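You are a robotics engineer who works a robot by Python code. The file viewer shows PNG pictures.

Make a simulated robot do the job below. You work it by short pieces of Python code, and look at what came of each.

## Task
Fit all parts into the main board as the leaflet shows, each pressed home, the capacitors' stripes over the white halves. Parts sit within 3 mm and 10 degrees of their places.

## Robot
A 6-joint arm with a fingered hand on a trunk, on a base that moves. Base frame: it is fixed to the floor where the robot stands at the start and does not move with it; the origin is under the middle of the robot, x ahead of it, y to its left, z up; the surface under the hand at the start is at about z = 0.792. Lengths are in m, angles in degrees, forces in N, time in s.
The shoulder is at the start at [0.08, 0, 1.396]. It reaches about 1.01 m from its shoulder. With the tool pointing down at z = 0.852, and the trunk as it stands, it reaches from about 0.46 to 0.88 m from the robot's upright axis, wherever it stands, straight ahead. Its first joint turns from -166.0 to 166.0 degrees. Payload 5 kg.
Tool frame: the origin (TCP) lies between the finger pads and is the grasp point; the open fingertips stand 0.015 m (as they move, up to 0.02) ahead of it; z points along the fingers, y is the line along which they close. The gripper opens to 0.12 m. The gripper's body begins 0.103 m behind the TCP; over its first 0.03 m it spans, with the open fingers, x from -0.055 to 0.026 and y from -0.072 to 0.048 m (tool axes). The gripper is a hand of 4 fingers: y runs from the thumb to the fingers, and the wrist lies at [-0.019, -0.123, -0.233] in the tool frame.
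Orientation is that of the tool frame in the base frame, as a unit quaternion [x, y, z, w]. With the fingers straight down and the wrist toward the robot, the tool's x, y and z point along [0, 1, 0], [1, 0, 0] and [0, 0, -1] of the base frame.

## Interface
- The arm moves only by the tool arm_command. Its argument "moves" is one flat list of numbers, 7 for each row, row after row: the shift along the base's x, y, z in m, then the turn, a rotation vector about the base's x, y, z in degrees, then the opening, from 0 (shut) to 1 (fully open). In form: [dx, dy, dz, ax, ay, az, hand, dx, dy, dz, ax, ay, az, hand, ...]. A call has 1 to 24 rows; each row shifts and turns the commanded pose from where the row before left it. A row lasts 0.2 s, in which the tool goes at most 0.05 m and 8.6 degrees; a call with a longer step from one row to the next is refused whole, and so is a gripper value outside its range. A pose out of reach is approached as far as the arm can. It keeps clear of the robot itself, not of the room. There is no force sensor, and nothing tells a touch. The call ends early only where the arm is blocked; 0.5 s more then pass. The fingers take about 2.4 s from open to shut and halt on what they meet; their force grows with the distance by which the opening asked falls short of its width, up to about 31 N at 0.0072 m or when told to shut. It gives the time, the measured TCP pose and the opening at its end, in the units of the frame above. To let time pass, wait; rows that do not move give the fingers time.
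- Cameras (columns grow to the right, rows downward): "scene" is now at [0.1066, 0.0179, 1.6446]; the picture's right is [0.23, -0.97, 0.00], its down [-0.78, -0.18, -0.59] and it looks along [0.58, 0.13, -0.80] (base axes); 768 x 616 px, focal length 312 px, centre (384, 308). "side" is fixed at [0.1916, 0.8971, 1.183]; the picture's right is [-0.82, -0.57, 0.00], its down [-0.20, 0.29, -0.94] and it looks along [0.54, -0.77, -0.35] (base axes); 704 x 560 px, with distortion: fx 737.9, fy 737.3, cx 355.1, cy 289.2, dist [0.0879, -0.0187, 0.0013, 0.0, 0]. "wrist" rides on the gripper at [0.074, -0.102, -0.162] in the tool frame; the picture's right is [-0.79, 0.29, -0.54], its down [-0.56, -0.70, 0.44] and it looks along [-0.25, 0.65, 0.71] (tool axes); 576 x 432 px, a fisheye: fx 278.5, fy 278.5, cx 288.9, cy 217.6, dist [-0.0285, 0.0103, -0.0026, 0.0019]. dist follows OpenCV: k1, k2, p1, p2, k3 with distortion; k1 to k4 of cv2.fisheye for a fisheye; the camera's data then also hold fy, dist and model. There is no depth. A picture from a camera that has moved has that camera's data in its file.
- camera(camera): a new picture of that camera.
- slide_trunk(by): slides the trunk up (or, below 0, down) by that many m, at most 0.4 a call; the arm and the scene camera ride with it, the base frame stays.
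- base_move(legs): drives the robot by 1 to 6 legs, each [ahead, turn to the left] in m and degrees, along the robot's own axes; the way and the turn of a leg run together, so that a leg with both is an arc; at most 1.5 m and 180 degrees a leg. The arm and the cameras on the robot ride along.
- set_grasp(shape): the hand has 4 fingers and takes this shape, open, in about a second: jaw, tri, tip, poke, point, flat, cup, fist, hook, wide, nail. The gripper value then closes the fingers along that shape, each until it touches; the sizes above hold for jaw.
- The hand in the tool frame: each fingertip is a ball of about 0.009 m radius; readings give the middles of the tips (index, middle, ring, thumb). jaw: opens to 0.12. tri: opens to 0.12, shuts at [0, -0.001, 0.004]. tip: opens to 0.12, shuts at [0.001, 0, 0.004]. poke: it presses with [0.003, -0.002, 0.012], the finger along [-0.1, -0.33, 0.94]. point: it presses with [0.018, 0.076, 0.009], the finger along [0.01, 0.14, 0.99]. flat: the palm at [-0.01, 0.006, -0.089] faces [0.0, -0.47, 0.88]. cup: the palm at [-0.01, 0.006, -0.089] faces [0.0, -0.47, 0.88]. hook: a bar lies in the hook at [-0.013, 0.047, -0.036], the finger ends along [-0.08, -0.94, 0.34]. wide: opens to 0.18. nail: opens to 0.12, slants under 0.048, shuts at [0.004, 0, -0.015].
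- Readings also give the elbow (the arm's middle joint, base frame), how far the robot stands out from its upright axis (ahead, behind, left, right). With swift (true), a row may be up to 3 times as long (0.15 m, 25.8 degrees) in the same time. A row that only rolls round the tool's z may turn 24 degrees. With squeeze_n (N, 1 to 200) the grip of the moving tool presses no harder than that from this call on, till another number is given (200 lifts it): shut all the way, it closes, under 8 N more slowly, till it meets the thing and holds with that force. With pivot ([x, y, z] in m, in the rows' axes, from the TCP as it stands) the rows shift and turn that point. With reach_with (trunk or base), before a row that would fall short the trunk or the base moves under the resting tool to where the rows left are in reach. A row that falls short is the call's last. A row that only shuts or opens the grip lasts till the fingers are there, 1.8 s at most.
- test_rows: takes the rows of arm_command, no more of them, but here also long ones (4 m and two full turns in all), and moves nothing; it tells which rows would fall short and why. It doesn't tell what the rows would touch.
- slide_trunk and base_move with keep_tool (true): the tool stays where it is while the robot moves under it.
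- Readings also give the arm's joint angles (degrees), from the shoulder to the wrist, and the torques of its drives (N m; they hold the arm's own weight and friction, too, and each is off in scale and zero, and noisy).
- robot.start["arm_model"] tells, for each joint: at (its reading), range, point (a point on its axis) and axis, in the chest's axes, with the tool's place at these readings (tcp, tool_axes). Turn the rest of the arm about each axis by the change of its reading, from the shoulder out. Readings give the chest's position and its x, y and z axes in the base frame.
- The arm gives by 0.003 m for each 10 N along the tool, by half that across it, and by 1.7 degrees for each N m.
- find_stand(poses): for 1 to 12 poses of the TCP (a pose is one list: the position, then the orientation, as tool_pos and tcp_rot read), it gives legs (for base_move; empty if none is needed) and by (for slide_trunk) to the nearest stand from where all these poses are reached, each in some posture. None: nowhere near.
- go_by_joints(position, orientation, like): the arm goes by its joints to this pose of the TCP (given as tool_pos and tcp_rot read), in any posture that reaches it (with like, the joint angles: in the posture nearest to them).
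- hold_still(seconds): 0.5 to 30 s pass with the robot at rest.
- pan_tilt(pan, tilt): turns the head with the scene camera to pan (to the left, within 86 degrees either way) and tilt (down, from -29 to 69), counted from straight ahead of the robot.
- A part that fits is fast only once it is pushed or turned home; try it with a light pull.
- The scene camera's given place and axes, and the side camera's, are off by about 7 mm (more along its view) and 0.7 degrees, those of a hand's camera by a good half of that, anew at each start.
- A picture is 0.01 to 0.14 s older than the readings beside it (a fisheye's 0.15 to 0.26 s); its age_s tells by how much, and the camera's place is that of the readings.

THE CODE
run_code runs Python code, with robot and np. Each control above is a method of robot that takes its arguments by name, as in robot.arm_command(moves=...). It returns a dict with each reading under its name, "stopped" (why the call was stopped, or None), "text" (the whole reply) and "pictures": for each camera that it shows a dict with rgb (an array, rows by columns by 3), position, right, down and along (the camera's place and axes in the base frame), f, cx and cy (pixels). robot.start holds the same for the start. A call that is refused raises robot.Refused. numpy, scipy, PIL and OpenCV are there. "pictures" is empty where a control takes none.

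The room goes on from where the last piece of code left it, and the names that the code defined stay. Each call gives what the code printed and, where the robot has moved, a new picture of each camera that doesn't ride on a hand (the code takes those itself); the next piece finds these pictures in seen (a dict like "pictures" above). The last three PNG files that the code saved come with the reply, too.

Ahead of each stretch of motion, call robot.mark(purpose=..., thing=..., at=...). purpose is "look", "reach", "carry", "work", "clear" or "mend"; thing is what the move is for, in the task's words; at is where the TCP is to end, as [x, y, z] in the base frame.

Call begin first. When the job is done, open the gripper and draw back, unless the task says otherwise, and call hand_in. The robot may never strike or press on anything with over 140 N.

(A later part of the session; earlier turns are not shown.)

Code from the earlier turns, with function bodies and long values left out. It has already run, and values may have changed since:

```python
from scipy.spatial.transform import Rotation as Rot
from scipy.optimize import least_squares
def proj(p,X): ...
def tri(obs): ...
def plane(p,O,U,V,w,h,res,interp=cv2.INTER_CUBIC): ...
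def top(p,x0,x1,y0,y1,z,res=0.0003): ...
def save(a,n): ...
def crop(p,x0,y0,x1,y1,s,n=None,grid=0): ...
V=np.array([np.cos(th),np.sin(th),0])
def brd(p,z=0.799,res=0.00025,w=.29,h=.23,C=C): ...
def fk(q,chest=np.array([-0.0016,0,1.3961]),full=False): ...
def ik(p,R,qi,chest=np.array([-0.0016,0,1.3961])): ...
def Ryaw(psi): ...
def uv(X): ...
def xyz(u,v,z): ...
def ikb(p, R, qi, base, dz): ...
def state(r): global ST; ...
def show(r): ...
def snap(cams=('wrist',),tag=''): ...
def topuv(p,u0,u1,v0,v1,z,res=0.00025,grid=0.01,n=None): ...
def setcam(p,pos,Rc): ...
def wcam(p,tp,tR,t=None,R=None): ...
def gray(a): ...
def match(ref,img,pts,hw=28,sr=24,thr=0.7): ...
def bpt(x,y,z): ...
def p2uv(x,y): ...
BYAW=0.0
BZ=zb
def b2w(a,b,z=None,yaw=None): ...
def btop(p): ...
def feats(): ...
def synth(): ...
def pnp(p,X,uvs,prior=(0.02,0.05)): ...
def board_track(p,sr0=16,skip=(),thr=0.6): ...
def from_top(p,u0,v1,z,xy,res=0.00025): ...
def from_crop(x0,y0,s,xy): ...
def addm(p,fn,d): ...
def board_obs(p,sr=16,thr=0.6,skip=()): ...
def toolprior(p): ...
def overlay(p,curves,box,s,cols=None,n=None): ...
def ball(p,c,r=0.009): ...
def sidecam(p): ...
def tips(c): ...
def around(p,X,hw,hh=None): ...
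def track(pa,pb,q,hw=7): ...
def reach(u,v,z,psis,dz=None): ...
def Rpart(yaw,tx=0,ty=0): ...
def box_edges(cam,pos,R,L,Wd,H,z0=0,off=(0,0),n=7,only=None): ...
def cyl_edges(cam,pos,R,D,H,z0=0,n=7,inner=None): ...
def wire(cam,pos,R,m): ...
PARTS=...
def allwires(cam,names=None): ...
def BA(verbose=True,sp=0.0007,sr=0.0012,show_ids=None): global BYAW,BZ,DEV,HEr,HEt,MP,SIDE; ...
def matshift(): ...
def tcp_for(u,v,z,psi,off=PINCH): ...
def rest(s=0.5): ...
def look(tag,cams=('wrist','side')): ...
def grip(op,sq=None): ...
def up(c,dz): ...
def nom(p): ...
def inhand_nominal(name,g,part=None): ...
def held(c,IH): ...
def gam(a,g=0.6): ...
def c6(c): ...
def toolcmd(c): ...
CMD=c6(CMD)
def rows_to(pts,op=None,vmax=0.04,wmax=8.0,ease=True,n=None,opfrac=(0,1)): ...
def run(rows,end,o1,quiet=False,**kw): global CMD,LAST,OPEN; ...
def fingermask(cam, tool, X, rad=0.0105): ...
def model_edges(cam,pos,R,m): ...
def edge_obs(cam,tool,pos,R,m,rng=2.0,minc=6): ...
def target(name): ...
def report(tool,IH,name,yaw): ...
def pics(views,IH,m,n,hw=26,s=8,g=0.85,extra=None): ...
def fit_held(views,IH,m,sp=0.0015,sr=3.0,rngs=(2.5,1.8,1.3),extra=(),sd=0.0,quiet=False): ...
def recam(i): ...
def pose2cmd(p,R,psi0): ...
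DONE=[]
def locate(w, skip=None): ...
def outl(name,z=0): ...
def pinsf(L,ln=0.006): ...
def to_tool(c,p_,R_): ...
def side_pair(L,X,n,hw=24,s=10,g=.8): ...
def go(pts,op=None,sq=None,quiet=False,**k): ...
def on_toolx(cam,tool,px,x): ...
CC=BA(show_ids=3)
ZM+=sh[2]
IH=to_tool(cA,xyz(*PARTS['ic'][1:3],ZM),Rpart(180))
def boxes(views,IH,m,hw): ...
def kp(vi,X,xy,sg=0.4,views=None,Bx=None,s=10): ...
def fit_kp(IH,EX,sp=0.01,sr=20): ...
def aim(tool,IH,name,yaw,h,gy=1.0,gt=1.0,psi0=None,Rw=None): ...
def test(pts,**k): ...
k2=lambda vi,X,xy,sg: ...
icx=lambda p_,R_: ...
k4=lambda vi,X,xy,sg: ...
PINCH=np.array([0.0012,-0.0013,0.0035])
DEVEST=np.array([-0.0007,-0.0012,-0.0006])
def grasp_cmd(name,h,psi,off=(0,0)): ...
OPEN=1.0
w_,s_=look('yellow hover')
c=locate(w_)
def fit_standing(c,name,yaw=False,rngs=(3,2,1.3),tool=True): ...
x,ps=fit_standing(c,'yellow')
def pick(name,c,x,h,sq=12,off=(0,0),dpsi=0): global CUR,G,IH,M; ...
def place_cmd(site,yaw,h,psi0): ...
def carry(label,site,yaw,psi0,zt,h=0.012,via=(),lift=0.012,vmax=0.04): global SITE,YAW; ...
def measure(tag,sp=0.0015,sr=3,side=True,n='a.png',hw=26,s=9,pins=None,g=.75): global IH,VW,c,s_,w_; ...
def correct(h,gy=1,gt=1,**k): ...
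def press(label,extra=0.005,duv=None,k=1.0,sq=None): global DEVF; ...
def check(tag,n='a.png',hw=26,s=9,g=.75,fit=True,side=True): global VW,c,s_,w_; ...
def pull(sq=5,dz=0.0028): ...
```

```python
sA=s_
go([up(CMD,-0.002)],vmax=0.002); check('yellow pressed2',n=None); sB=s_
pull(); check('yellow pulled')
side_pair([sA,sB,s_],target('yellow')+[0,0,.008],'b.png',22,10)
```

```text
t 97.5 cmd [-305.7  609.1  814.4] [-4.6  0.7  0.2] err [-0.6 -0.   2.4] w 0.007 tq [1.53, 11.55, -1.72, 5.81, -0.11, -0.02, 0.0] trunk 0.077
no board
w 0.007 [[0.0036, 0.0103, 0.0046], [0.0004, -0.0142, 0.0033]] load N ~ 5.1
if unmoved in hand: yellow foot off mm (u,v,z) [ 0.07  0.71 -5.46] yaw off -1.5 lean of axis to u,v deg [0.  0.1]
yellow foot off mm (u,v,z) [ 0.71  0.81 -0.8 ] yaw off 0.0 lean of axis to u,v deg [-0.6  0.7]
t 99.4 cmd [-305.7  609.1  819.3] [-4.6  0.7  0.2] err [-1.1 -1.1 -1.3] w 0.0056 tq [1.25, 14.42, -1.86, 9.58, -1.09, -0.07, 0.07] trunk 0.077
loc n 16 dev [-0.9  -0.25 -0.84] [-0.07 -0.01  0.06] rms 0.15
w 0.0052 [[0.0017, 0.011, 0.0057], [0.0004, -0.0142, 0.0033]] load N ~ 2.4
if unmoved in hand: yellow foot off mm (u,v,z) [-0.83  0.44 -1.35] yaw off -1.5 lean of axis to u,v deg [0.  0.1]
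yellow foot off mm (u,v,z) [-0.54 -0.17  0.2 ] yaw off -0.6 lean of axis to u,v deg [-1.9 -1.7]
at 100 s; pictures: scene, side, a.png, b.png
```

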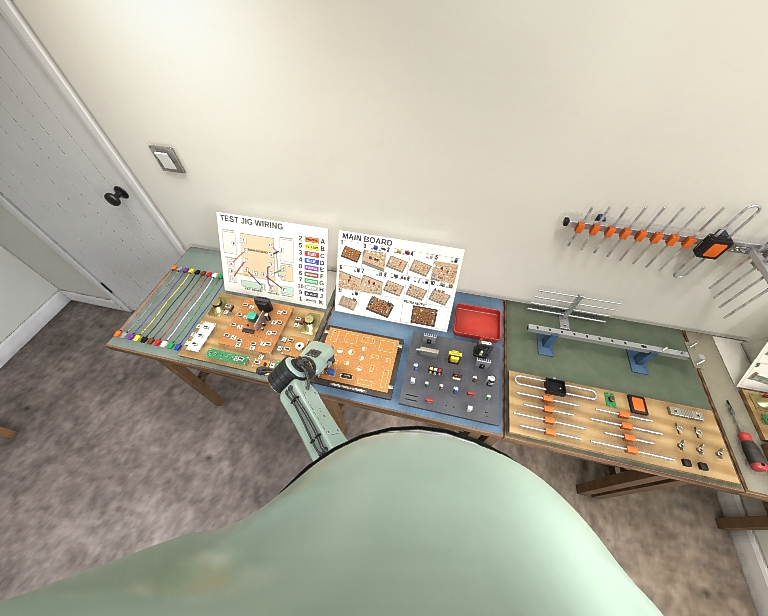

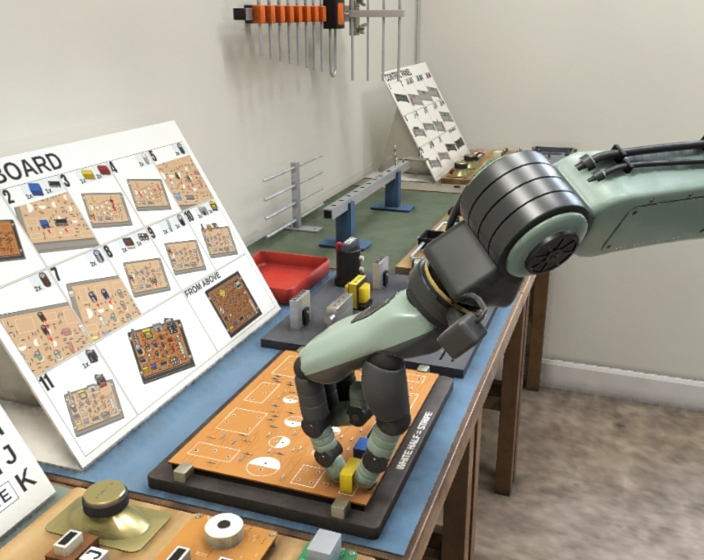

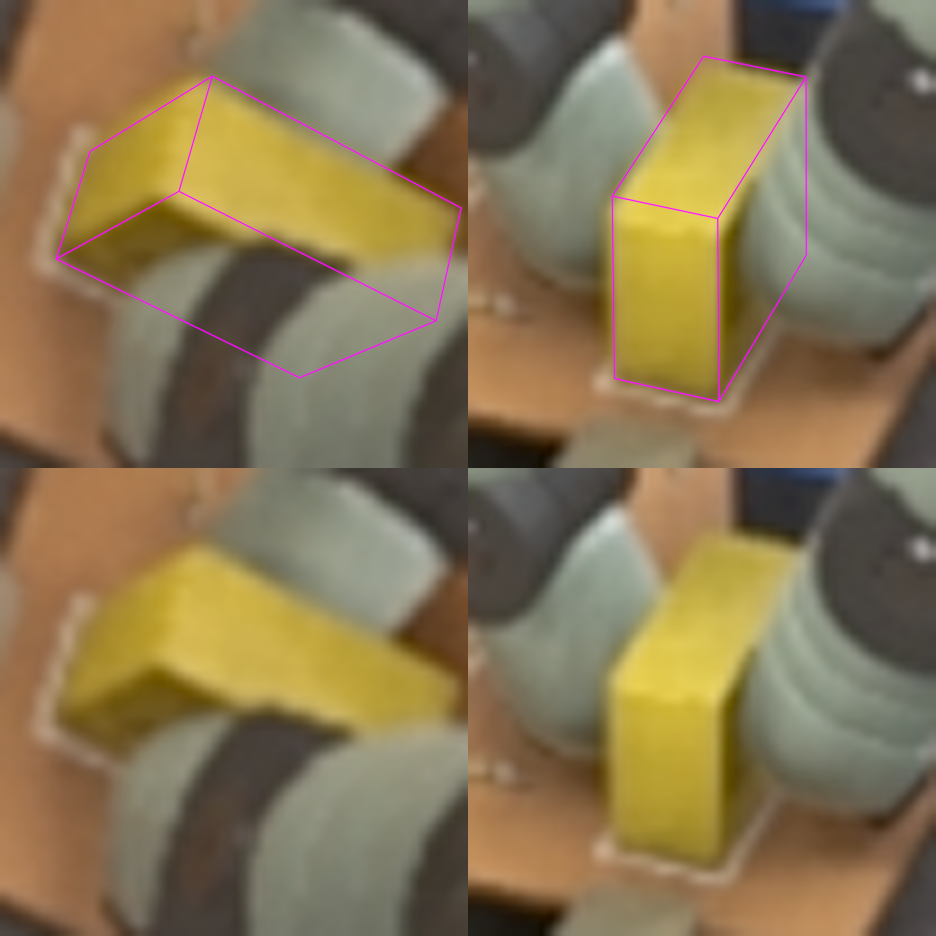

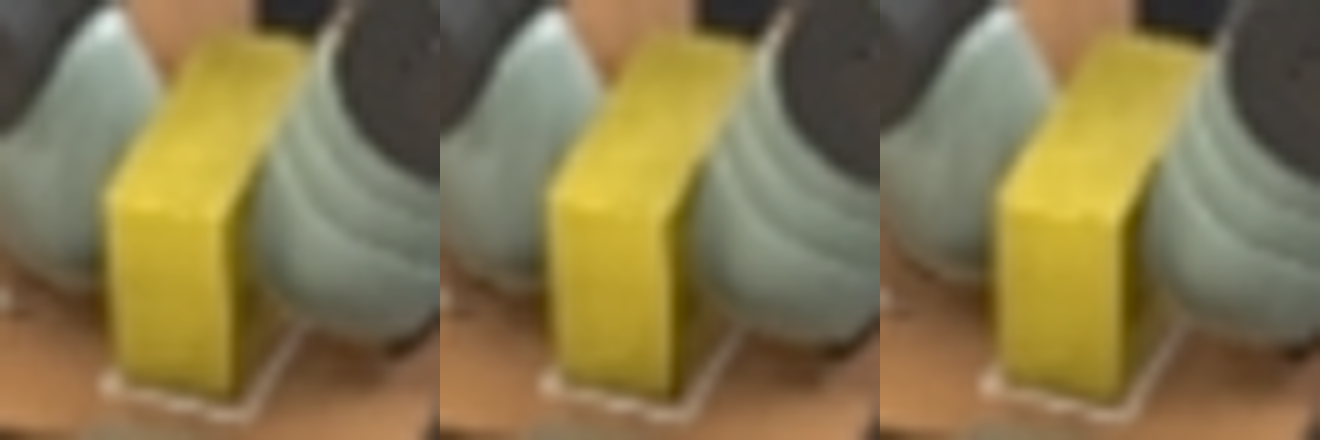

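```python
def locate(w,skip=None):
    tp,tR=toolcmd(w['st']['cmd']); tp=0.3*(tp+xyz(*DEVEST))+0.7*(np.array(w['st']['tool_pos'])+[0,0,0.0005]+0.0005*V)
    c0=wcam(w,tp,tR); F=feats(); skip=tuple(DONE) if skip is None else skip
    cam=lambda x: wcam(w,tp+x[:3],Rot.from_rotvec(x[3:]).as_matrix()@tR)
    c=c0
    for sr in (14,6):
        ob=board_obs(c,sr,0.6,skip)
        if len(ob)<3: print('no board'); c0['nb']=True; return c0
        X=np.array([b2w(*F[k]) for k in ob]); o=np.array(list(ob.values()))
        def f(x):
            r=((proj(cam(x),X)-o)/0.2).ravel(); r=np.sign(r)*2*np.sqrt(np.log1p((r/2)**2)) if sr==6 else np.sign(r)*np.sqrt(2*(np.sqrt(1+r*r)-1))
            return np.r_[r,x[:3]/0.0012,x[3:]/0.002]
        s=least_squares(f,s.x if sr==6 else np.zeros(6),x_scale=.001); c=cam(s.x)
    e=np.linalg.norm(proj(c,X)-o,axis=1); w['ob']={k:v for (k,v),ee in zip(ob.items(),e) if ee<0.8}
    print('loc n',len(w['ob']),'dev',((uv(c['tp'])-c6(w['st']['cmd'])[:3])*1e3).round(2),np.degrees(uv(s.x[3:])).round(2),'med',np.median(e).round(2))
    return c
sB=s_
go([up(CMD,0.0038)],vmax=0.002,ease=False); check('yellow pulled',n=None)
side_pair([sB,s_],target('yellow')+[0,0,.008],'b.png',22,10)
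```

```text
t 100.5 cmd [-305.7  609.1  823.1] [-4.6  0.7  0.2] err [-1.5 -2.1 -3.8] w 0.005 tq [1.23, 14.9, -1.96, 10.61, -1.44, -0.24, -0.01] trunk 0.077
loc n 16 dev [-0.8  -1.14 -3.52] [-0.09 -0.07  0.1 ] med 0.14
w 0.005 [[0.0017, 0.011, 0.0057], [0.0004, -0.0142, 0.0033]] load N ~ -6.6
if unmoved in hand: yellow foot off mm (u,v,z) [-0.71 -0.45 -0.24] yaw off -1.4 lean of axis to u,v deg [-0.   0.1]
yellow foot off mm (u,v,z) [-0.2   0.01 -0.13] yaw off -0.6 lean of axis to u,v deg [-2.2 -3.7]
at 101 s; pictures: scene, side, b.png
```

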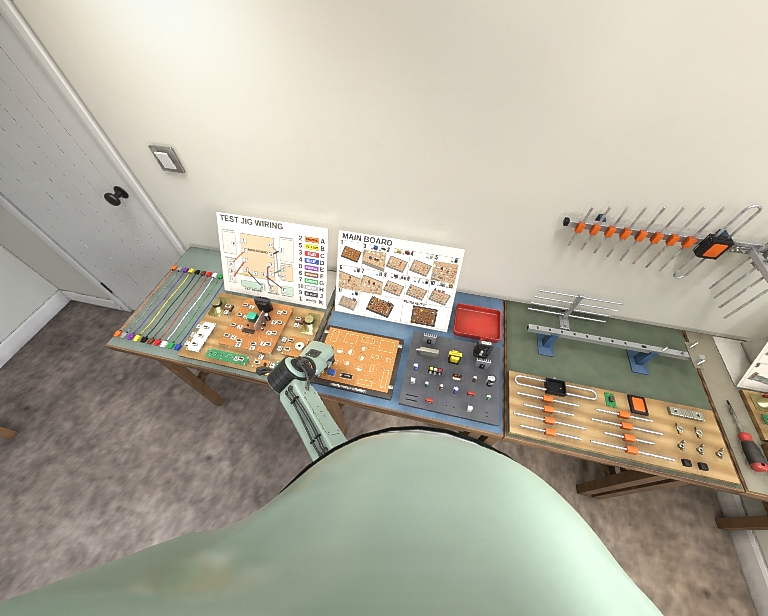

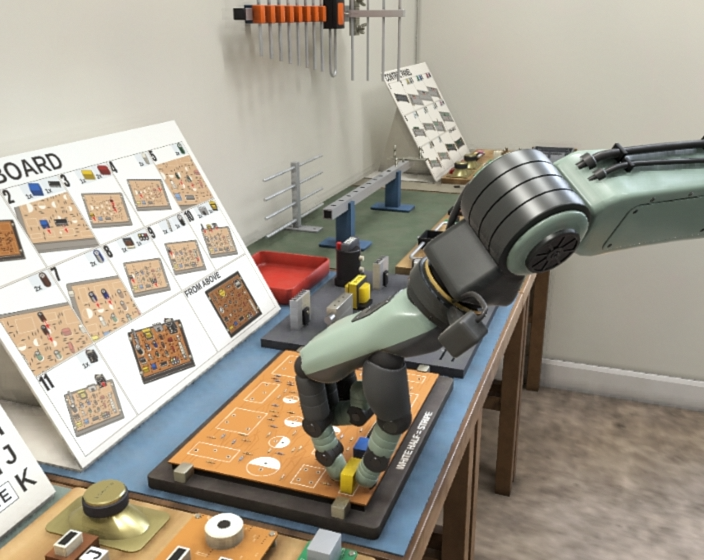

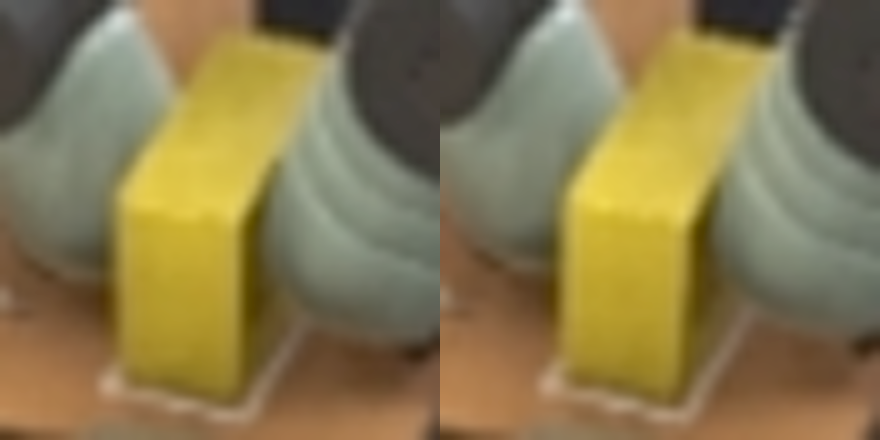

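```python
ONBOARD={'relay':('relay',0),'ic':('ic',0)}   # part: (site, yaw)
EXT={'choke':('box',.027,.020,.025),'av':('box',.043,.028,.021),'tuner':('box',.082,.014,.041),'hsA':('box',.041,.020,.042),'hsB':('box',.041,.020,.042),'tr':('box',.041,.034,.040),'fb':('box',.048,.044,.068)}
def obstacles(onboard=None,skip=None):
    onboard=ONBOARD if onboard is None else onboard; O=[]
    for k,(m,u,v,y) in PARTS.items():
        if k==skip: continue
        m=EXT.get(k,m)
        if k in onboard: t=uv(target(onboard[k][0])); O.append((k,m,t,onboard[k][1]))
        else: O.append((k,m,np.array([u,v,ZM]),y))
    return O
def sdist(Pt,m,t,y):
    d=Pt-t; a=np.radians(y); lx=d[:,0]*np.cos(a)+d[:,1]*np.sin(a); ly=-d[:,0]*np.sin(a)+d[:,1]*np.cos(a)
    if m[0]=='box': q=np.stack([abs(lx)-m[1]/2,abs(ly)-m[2]/2,d[:,2]-m[3]],1)
    else: q=np.stack([np.hypot(lx,ly)-m[1]/2,d[:,2]-m[2]],1)
    return np.linalg.norm(np.maximum(q,0),axis=1)+np.minimum(q.max(1),0)
def hand_spheres(w):
    yi=w/2+0.009; S_=[]
    def chain(L):
        for (a,ra),(b,rb) in zip(L[:-1],L[1:]):
            for t in np.linspace(0,1,5): S_.append([*(np.array(a)*(1-t)+np.array(b)*t),ra*(1-t)+rb*t])
    chain([((.002,yi,.005),.009),((.003,yi+.011,-.011),.010),((.005,yi+.021,-.039),.011),((.008,yi+.022,-.08),.012)])
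    chain([((0,-yi,.004),.009),((0,-yi-.0135,-.020),.011),((0,-yi-.024,-.058),.014)])
    chain([((-.012,.036,-.038),.011),((-.012,.002,-.040),.010)]); chain([((-.034,.036,-.046),.011),((-.034,0,-.048),.010)])
    return np.array(S_)
def clearance(cmd,w,O):
    tp,tR=toolcmd(cmd); S_=hand_spheres(w); Pt=uv(tp+S_[:,:3]@tR.T)
    ds=[((sdist(Pt,m,t,y)-S_[:,3]).min(),k) for k,m,t,y in O]; return min(ds)
def path_clear(pts,w,part=None,skip=None):
    O=obstacles(skip=skip); Pn=np.array([CMD]+[c6(p) for p in pts]); best=(9,'')
    for a,b in zip(Pn[:-1],Pn[1:]):
        for t in np.linspace(0,1,int(max(np.linalg.norm(b[:3]-a[:3])/.006,abs(b[3]-a[3])/5))+2):
            cm=a+(b-a)*t; best=min(best,clearance(cm,w,O))
            if part is not None:
                m=EXT.get(part,PARTS[part][0]); tp,tR=toolcmd(cm); hx,hy=(m[1]/2,m[2]/2) if m[0]=='box' else (m[1]/2*.8,m[1]/2*.8)
                Pl=np.array([(i*hx,j*hy,-.006) for i in(-1,-.5,0,.5,1) for j in(-1,0,1)]); Pt=uv(tp+(IH[0]+Pl@IH[1].T)@tR.T)
                best=min(best,min((sdist(Pt,m_,t_,y_).min(),k+'/part') for k,m_,t_,y_ in O))
    return round(best[0]*1000,1),best[1]
def release(label,w):
    ONBOARD[CUR]=(SITE,YAW); DONE.append(SITE)
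    robot.mark(purpose='clear',thing=label,at=xyz(*up(CMD,0.03)[:3]).tolist())
    run([[0,0,0,0,0,0,w/0.12]],CMD,w/0.12,quiet=True)
def fetch(label,name,h,psi,w,zt,hov=0.028,rise=0.022,via=(),off=(0,0),dry=False):
    global c,w_,s_,XS
    g=grasp_cmd(name,h,psi,off); t=up(g,hov); a=CMD.copy(); d=t-a; f=min(0.2,0.025/np.linalg.norm(d[:2]))
    p0=up(a,rise); p1=a+d*f; p1[2]=max(zt,p0[2]); p2=t-d*f; p2[2]=max(zt,t[2])
    print('clear',path_clear([p0,p1,*via,p2,t],max(w,OPEN*.12),skip=CUR),'at grasp',clearance(g,w,obstacles(skip=name)))
    if dry: return
    go_(p0,[p1,*via,p2,t],w,label,g)
    w_,s_=look(name+' hover'); c=locate(w_); XS,ps=fit_standing(c,name); print('w',ST['width'])
    return ps
def go_(p0,pts,w,label,g):
    global CMD
    c0=CMD.copy(); r1,e1,_=rows_to([p0],vmax=0.012,ease=False); CMD=e1; r2,e2,o=rows_to(pts,op=w/0.12,opfrac=(0,0.6)); CMD=c0
    robot.mark(purpose='reach',thing=label,at=xyz(*g[:3]).tolist())
    run(r1+r2,e2,o)
release('yellow capacitor',0.021)
PARTS['redA'][0]=PARTS['redB'][0]=('box',.020,.008,.017)
ps=fetch('red capacitor','redA',0.0125,-4,0.021,0.852)
pics([(c,c),(sidecam(s_),c)],to_tool(c,*ps),PARTS['redA'][0],'a.png',hw=24,s=10,g=.7)
# choose hand headings for the round capacitors
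ob=dict(ONBOARD); ob.update(redA=('red1',0),redB=('red2',90),whiteA=('white1',90),whiteB=('white2',0))
for name,site,rot in [('greenA','green1',180),('greenB','green2',90),('brownA','brown2',180),('brownB','brown1',0),('blueA','blue1',90),('blueB','blue2',0)]:
    m=PARTS[name][0]; h=m[2]-0.006; w=m[1]+0.010; out=[]
    for psi in range(-135,46,15):
        a=clearance(grasp_cmd(name,h,psi),w,obstacles(ob,name))[0]; t=uv(target(site)); b=clearance(tcp_for(t[0],t[1],BZ+h,psi+rot,PINCH),w,obstacles(ob,name))[0]
        out.append(f'{psi}>{psi+rot}:{a*1e3:.0f}/{b*1e3:.0f}')
    print(name,site,' '.join(out)); ob[name]=(site,180+rot)
```

```text
clear (np.float64(18.0), 'redA') at grasp (np.float64(0.007347947147911952), 'greenA')
t 105.5 cmd [ 51.2 595.3 836.5] [-4.  0.  0.] err [-0.1 -1.6 -2.2] w 0.0227 tq [2.19, 7.05, -1.74, 11.4, -0.34, 0.92, 0.08] trunk 0.077
loc n 46 dev [-1.34 -0.83 -1.34] [-0.01 -0.1  -0.18] med 0.09
redA stands off by mm [1.75 0.03] n 31
w 0.0227
greenA green1 -135>45:13/11 -120>60:4/3 -105>75:-2/-5 -90>90:-3/-8 -75>105:2/-6 -60>120:9/-1 -45>135:5/7 -30>150:2/9 -15>165:-1/10 0>180:-1/9 15>195:2/10 30>210:9/12 45>225:14/10
greenB green2 -135>-45:15/8 -120>-30:23/7 -105>-15:29/8 -90>0:33/11 -75>15:27/15 -60>30:19/18 -45>45:10/11 -30>60:1/4 -15>75:-5/2 0>90:-6/4 15>105:-1/5 30>120:7/7 45>135:11/6
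brownA brown2 -135>45:12/11 -120>60:5/13 -105>75:-0/13 -90>90:-2/9 -75>105:2/7 -60>120:9/7 -45>135:11/9 -30>150:12/7 -15>165:6/1 0>180:2/-2 15>195:3/-1 30>210:6/3 45>225:10/10
brownB brown1 -135>-135:9/5 -120>-120:-0/3 -105>-105:-7/5 -90>-90:-8/10 -75>-75:-5/16 -60>-60:3/13 -45>-45:7/7 -30>-30:3/1 -15>-15:0/-3 0>0:-0/-3 15>15:5/0 30>30:11/6 45>45:9/8
blueA blue1 -135>-45:12/12 -120>-30:6/6 -105>-15:4/3 -90>0:4/2 -75>15:5/4 -60>30:8/10 -45>45:9/12 -30>60:4/15 -15>75:1/21 0>90:0/27 15>105:2/26 30>120:9/19 45>135:14/11
blueB blue2 -135>-135:13/1 -120>-120:20/-4 -105>-105:26/-4 -90>-90:30/-3 -75>-75:24/-2 -60>-60:16/-1 -45>-45:8/3 -30>-30:3/6 -15>-15:0/3 0>0:-0/4 15>15:1/7 30>30:5/9 45>45:12/3
at 106 s; pictures: scene, side, a.png
```

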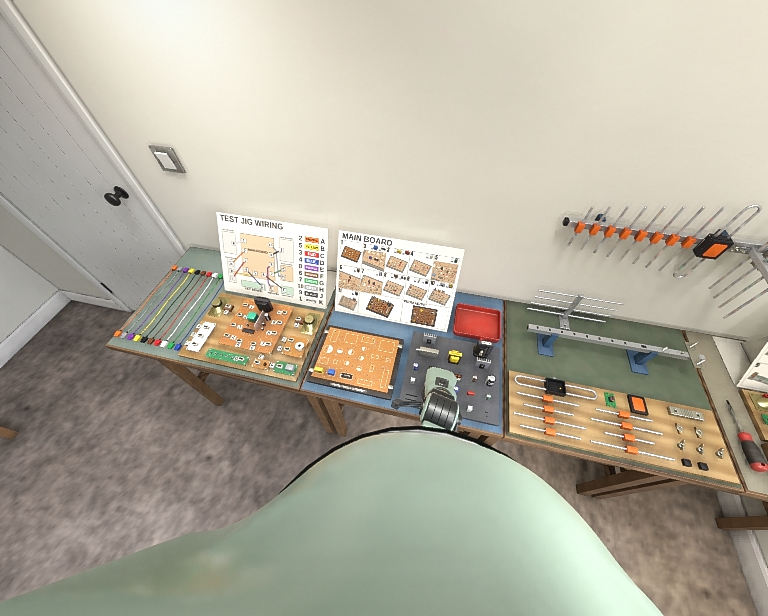

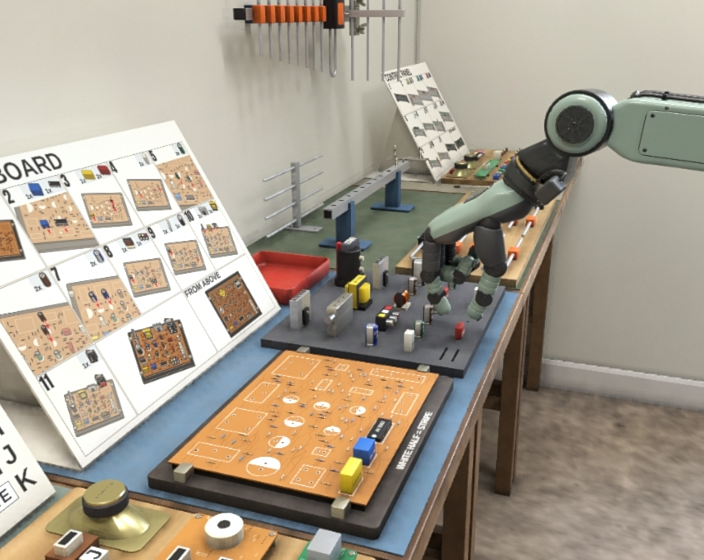

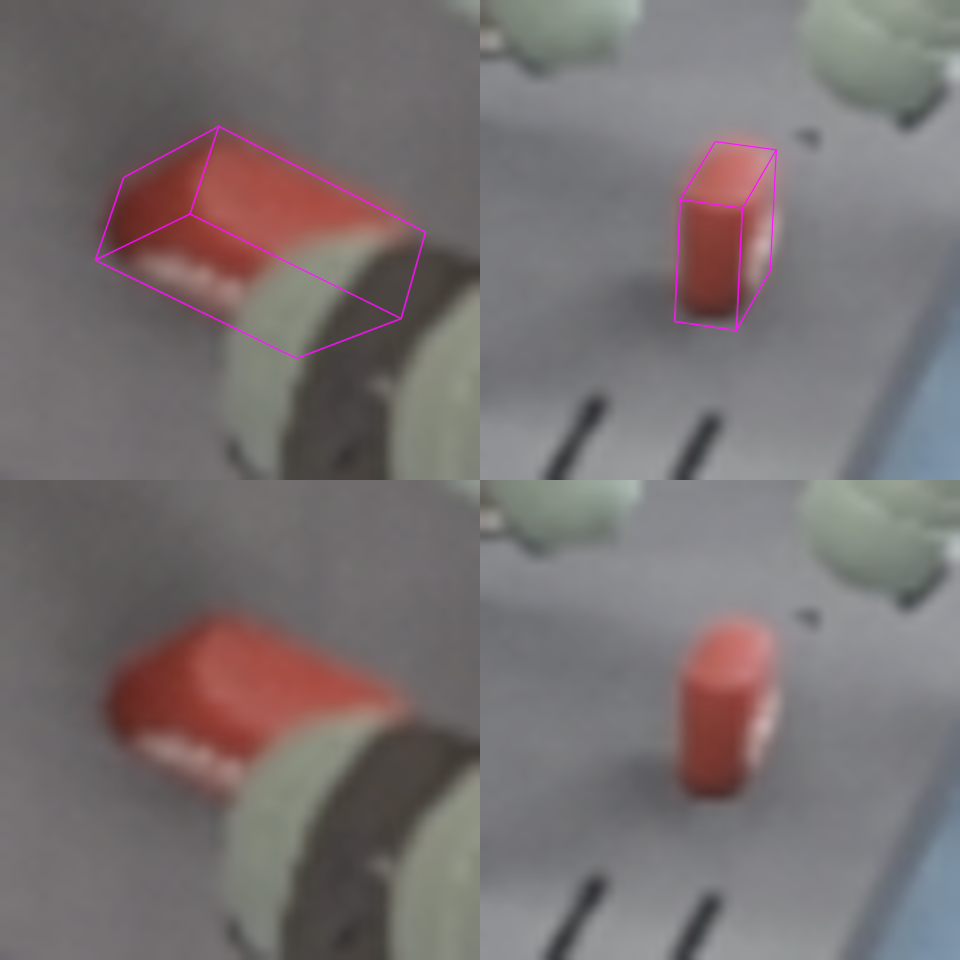

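```python
def prism_edges(cam,pos,R,L,Wd,H,r):
    pts=[];nrm=[]
    cs=[(L/2-r,Wd/2-r,0),(-L/2+r,Wd/2-r,90),(-L/2+r,-Wd/2+r,180),(L/2-r,-Wd/2+r,270)]
    for i,(cx,cy,a0) in enumerate(cs):
        for a in np.radians(a0+np.linspace(0,90,4)): pts.append((cx+r*np.cos(a),cy+r*np.sin(a))); nrm.append((np.cos(a),np.sin(a)))
        nx,ny,_=cs[(i+1)%4]; a=np.radians(a0+90); n=int(np.hypot(nx-cx,ny-cy)/0.0025)
        for t in (np.arange(n)+1)/(n+1): pts.append((cx+(nx-cx)*t+r*np.cos(a),cy+(ny-cy)*t+r*np.sin(a))); nrm.append((np.cos(a),np.sin(a)))
    pts=np.array(pts); nrm=np.array(nrm); cl=R.T@(cam['position']-pos); vis=((cl[:2]-pts)*nrm).sum(1)>0
    out=[np.c_[np.r_[pts,pts[:1]],np.full(len(pts)+1,H)]]
    st=[i for i in range(len(pts)) if vis[i] and not vis[i-1]]
    if st:
        idx=[(st[0]+k)%len(pts) for k in range(vis.sum())]; out.append(np.c_[pts[idx],np.zeros(len(idx))])
        ang=np.arctan2(*( (np.cross(np.r_[-cl[:2],0],np.c_[pts-cl[:2],np.zeros(len(pts))])[:,2]),(pts-cl[:2])@(-cl[:2]) ))
        for i in (ang.argmin(),ang.argmax()): out.append(np.c_[np.tile(pts[i],(7,1)),np.linspace(.1,.9,7)*H])
    return out
_me=model_edges; _wire=wire
def model_edges(cam,pos,R,m):
    if m[0]=='box' and len(m)==5: return prism_edges(cam,pos,R,*m[1:])
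    return _me(cam,pos,R,m)
def wire(cam,pos,R,m):
    if m[0]=='box' and len(m)==5: return [pos+e@R.T for e in prism_edges(cam,pos,R,*m[1:])]
    return _wire(cam,pos,R,m)
PARTS['redA'][0]=PARTS['redB'][0]=('box',.021,.0085,.017,.0038)
XS,ps=fit_standing(c,'redA')
pics([(c,c),(sidecam(s_),c)],to_tool(c,*ps),PARTS['redA'][0],'b.png',hw=24,s=10,g=.7)
assert np.abs(XS[:2]).max()<0.002
pick('redA',c,XS,0.0125)
carry('red capacitor','red1',0,-4,0.852)
measure('red1 above',pins=[(-.0075,0),(.0075,0)],hw=24,s=10)
```

```text
redA stands off by mm [1.98 0.09] n 28
t 108.5 cmd [ 53.8 595.  809.2] [-4.  0.  0.] err [-0.1 -2.3 -1.5] w 0.0065 tq [2.26, 6.68, -2.01, 10.21, -0.31, 0.48, -0.01] trunk 0.077
t 111.4 cmd [-144.4  702.7  831.3] [-3.9  0.   0. ] err [-1.  -2.7 -2.3] w 0.0043 tq [2.49, 15.57, -1.82, 11.3, -0.97, 0.73, -0.01] trunk 0.077
loc n 40 dev [-1.12 -0.78 -1.37] [-0.03  0.15  0.04] med 0.1
w 0.0043 [[0.0036, 0.0101, 0.0051], [-0.0003, -0.0128, 0.0025]]
fit: shift mm(tool) [ 1.94 -0.96 -1.81] rot deg(tool) [-2.6 -1.6  2.4] dims  n/med [(28, 0.15), (31, 0.23)]
red1 foot off mm (u,v,z) [-2.08  0.1  13.07] yaw off -2.4 lean of axis to u,v deg [-1.7 -2.4]
at 112 s; pictures: scene, side, b.png, a.png
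```

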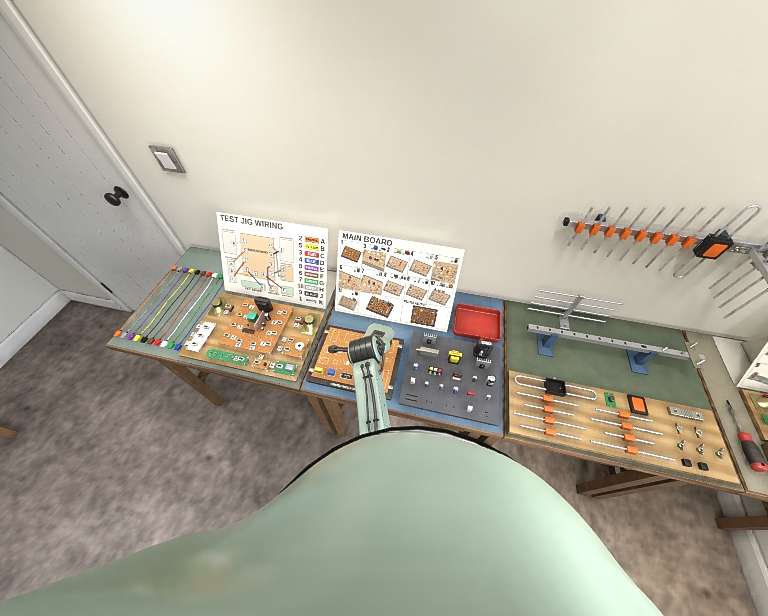

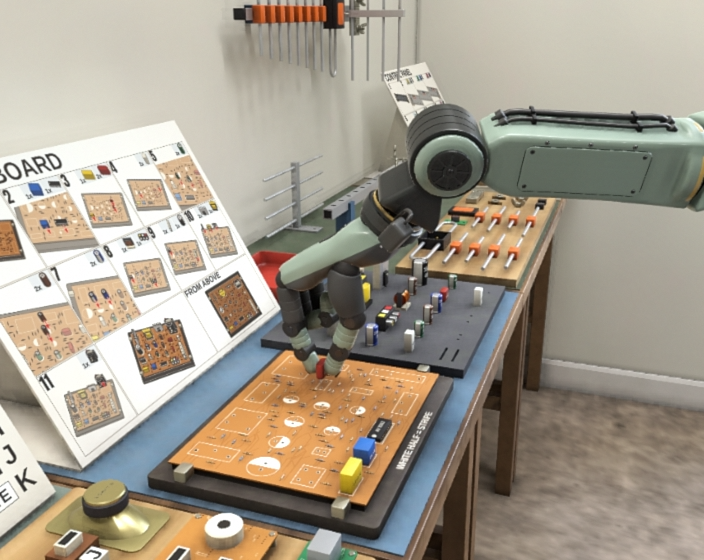

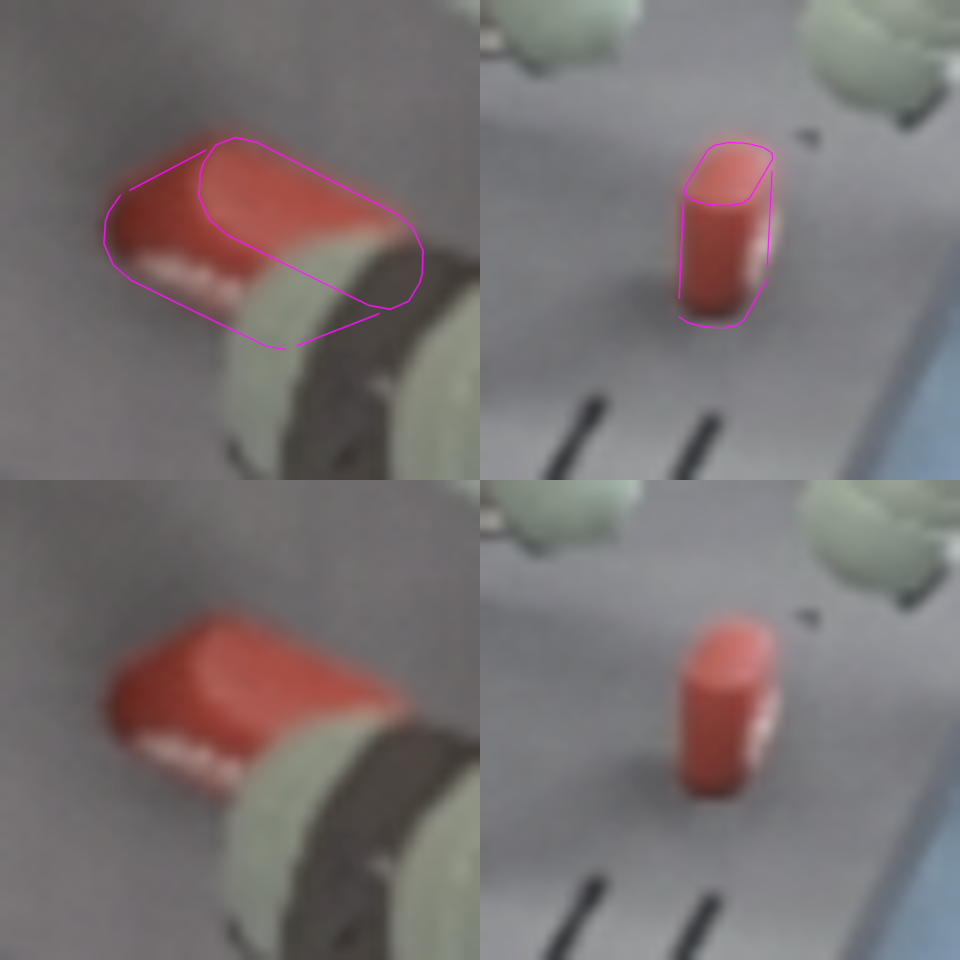

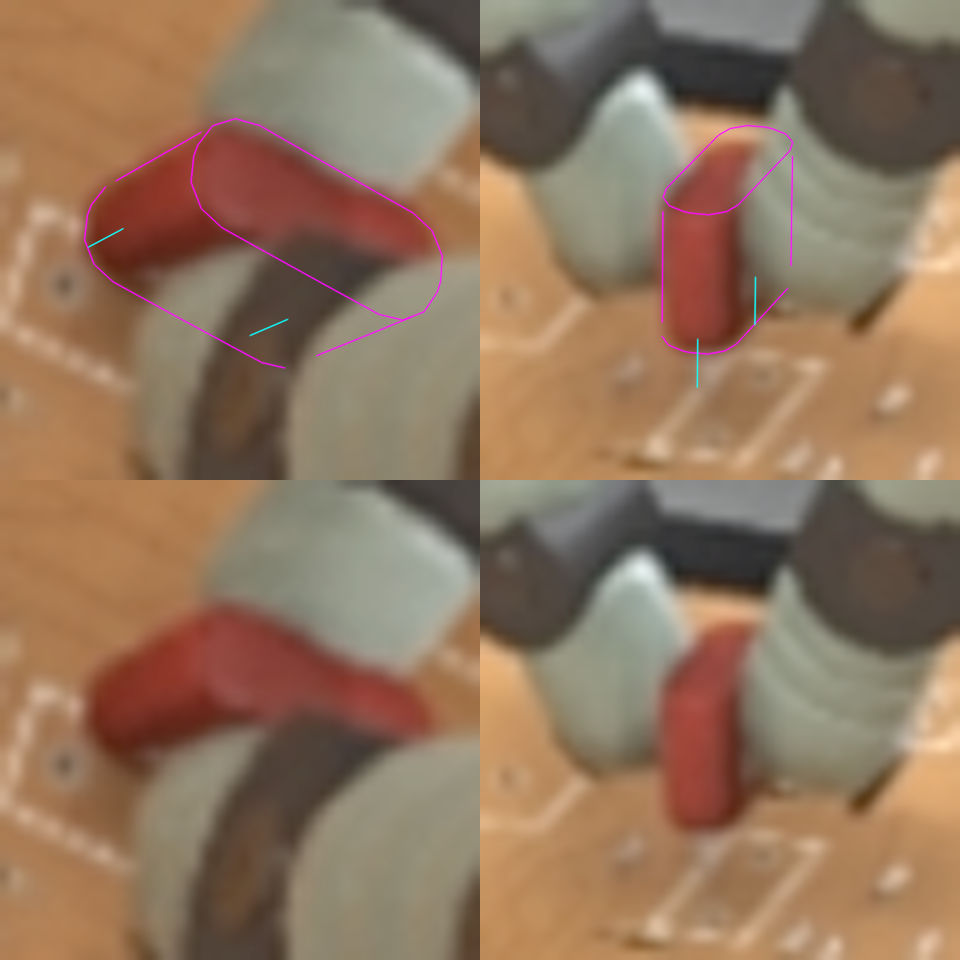

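```python
M=('box',.0205,.0085,.0155,.0038)
IH=fit_held(VW,IH,M,0.001,2); report(c,IH,SITE,YAW)
correct(0.009)
measure('red1 low',sp=0.0007,sr=1.5,pins=[(-.0075,0),(.0075,0)],hw=24,s=10)
print(ST['fingertips'])
cm=CC[31]; save(np.hstack([topuv(c,-.165,-.128,.688,.713,BZ,res=.00007)]),'b.png')
```

```text
fit: shift mm(tool) [ 0.17  0.37 -0.16] rot deg(tool) [ 2.3  0.7 -1.3] dims  n/med [(25, 0.08), (30, 0.12)]
red1 foot off mm (u,v,z) [-2.39  0.06 13.21] yaw off -1.0 lean of axis to u,v deg [-0.8 -0.2]
t 112.5 cmd [-141.9  702.7  827. ] [-2.8 -0.2  0.8] err [-1.6 -1.9 -2.4] w 0.0043 tq [2.42, 15.91, -1.92, 10.82, -0.96, 0.91, 0.02] trunk 0.077
loc n 40 dev [-1.19 -1.12 -1.63] [ 0.03 -0.08  0.02] med 0.1
w 0.0049 [[0.0036, 0.0101, 0.0051], [0.0009, -0.0115, 0.0025]]
fit: shift mm(tool) [0.15 0.34 0.02] rot deg(tool) [ 1.2 -0.6 -1.2] dims  n/med [(21, 0.15), (25, 0.2)]
red1 foot off mm (u,v,z) [-0.04 -0.21  8.7 ] yaw off 1.2 lean of axis to u,v deg [-0.8  1.2]
[[0.0036, 0.0101, 0.0051], [-0.0111, -0.0029, -0.0687], [-0.0327, -0.0051, -0.078], [0.0009, -0.0115, 0.0025]]
at 113 s; pictures: scene, side, a.png, b.png
```

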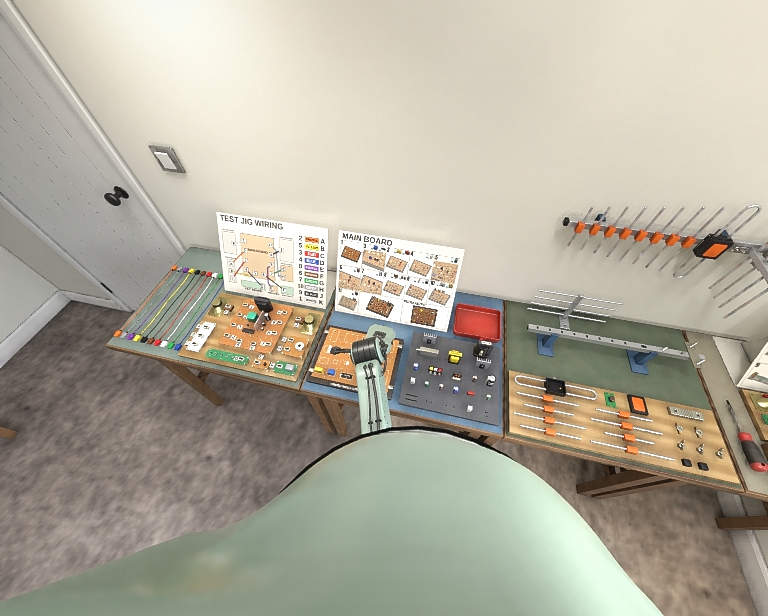

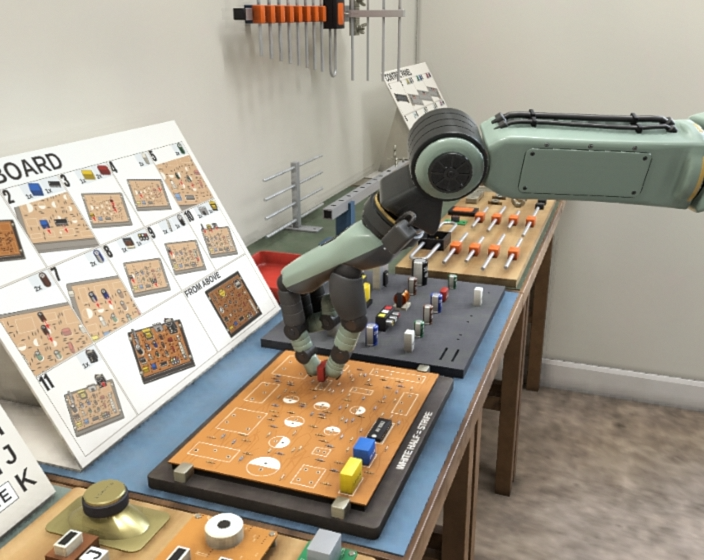

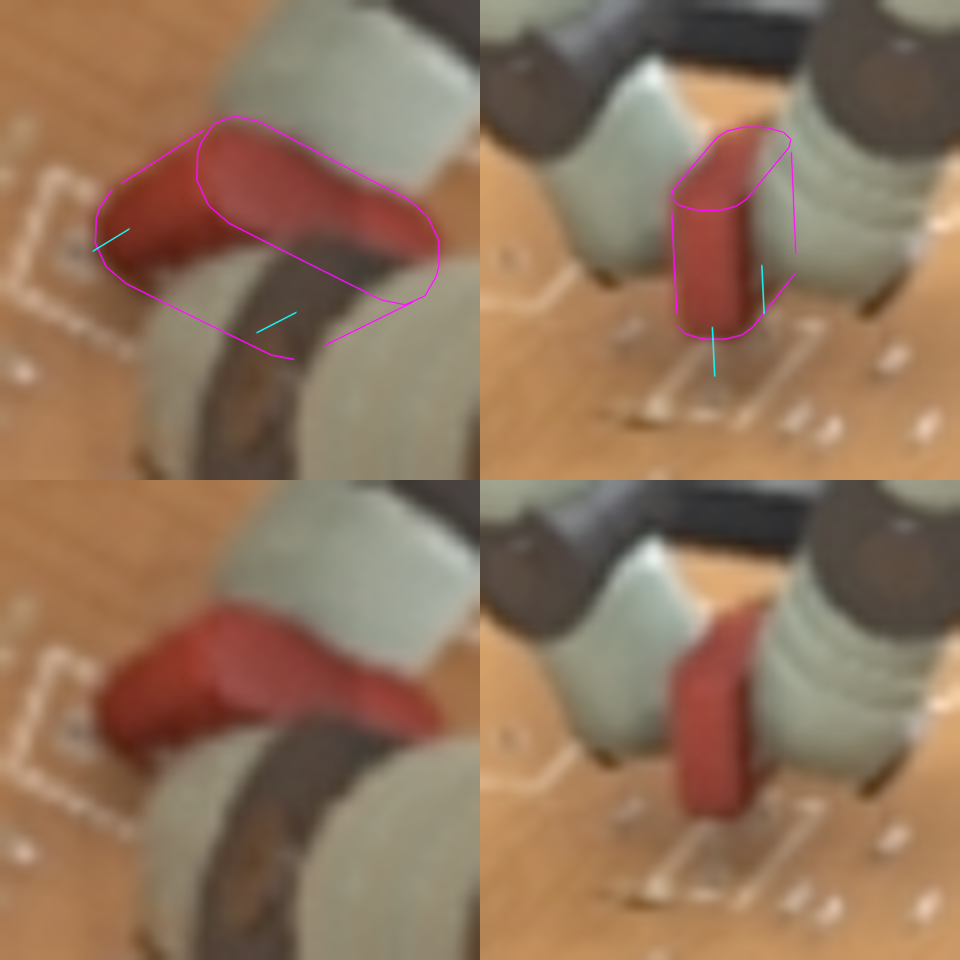

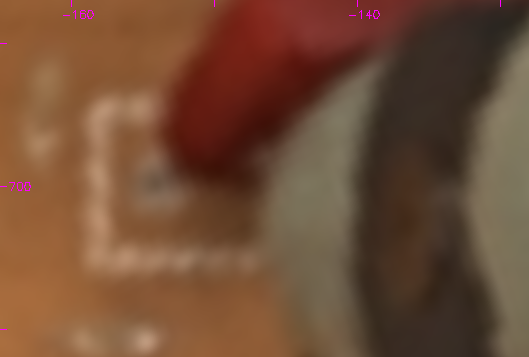

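```python
press('red capacitor',extra=0.0045,k=0.6)
check('red1 pressed',hw=24,s=10); sA=s_
```

```text
t 114.3 cmd [-141.9  702.8  813.8] [-2.8 -0.2  0.8] err [ 0.1 -3.1  2.7] w 0.0056 tq [2.09, 11.2, -1.86, 6.22, -0.63, 0.0, -0.01] trunk 0.077
loc n 38 dev [-0.51  0.02  3.99] [ 0.33  0.05 -0.01] med 0.1
w 0.0056 [[0.003, 0.0089, 0.0045], [0.0019, -0.0133, 0.0028]] load N ~ 18.7
if unmoved in hand: red1 foot off mm (u,v,z) [0.63 1.13 1.12] yaw off 1.1 lean of axis to u,v deg [-0.6  0.9]
red1 foot off mm (u,v,z) [-0.16  0.96  1.63] yaw off -0.3 lean of axis to u,v deg [-0.4  0.5]
at 115 s; pictures: scene, side, a.png
```

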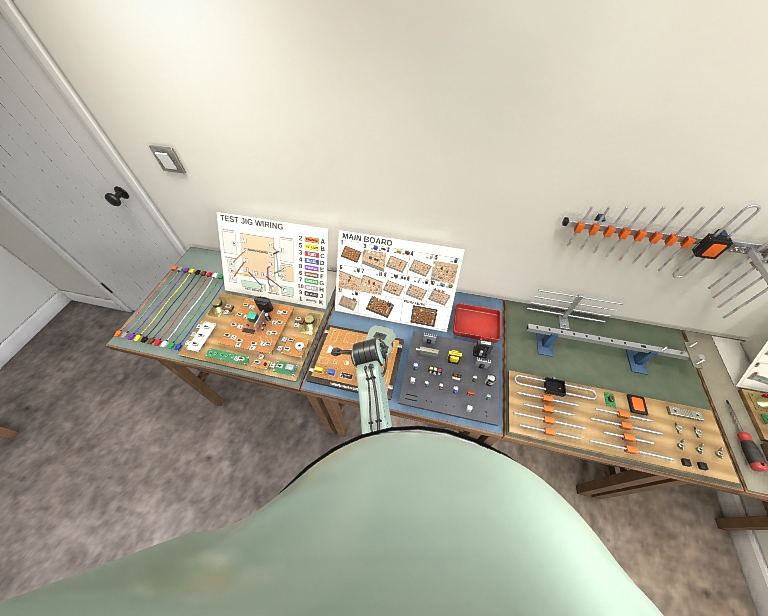

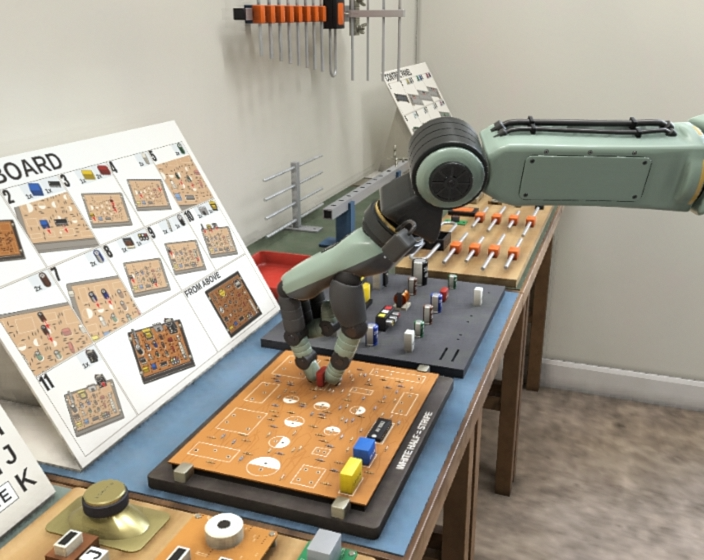

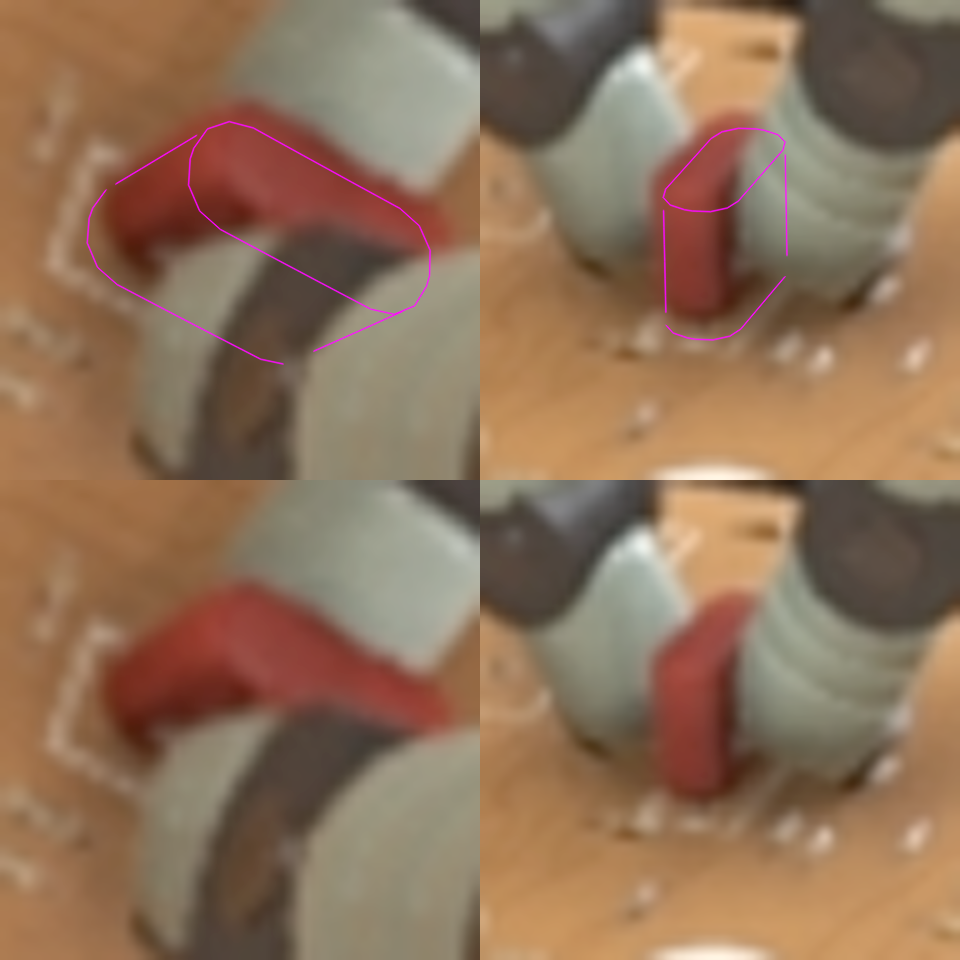

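```python
pull(); check('red1 pulled',hw=24,s=10)
side_pair([sA,s_],target('red1')+[0,0,.008],'b.png',18,14)
```

```text
t 116.6 cmd [-141.9  702.8  822.8] [-2.8 -0.2  0.8] err [-0.5 -2.4 -3.6] w 0.0039 tq [2.6, 17.45, -2.03, 12.27, -1.25, 1.08, 0.03] trunk 0.077
loc n 38 dev [-1.06 -1.07 -3.47] [ 0.01 -0.11  0.02] med 0.11
w 0.0052 [[0.0027, 0.0101, 0.0047], [0.0005, -0.0136, 0.0034]] load N ~ -6.1
if unmoved in hand: red1 foot off mm (u,v,z) [ 0.11 -0.03  2.68] yaw off 1.2 lean of axis to u,v deg [-0.8  1.2]
red1 foot off mm (u,v,z) [-0.3   0.02  1.91] yaw off -0.5 lean of axis to u,v deg [0.4 0.9]
at 117 s; pictures: scene, side, a.png, b.png
```

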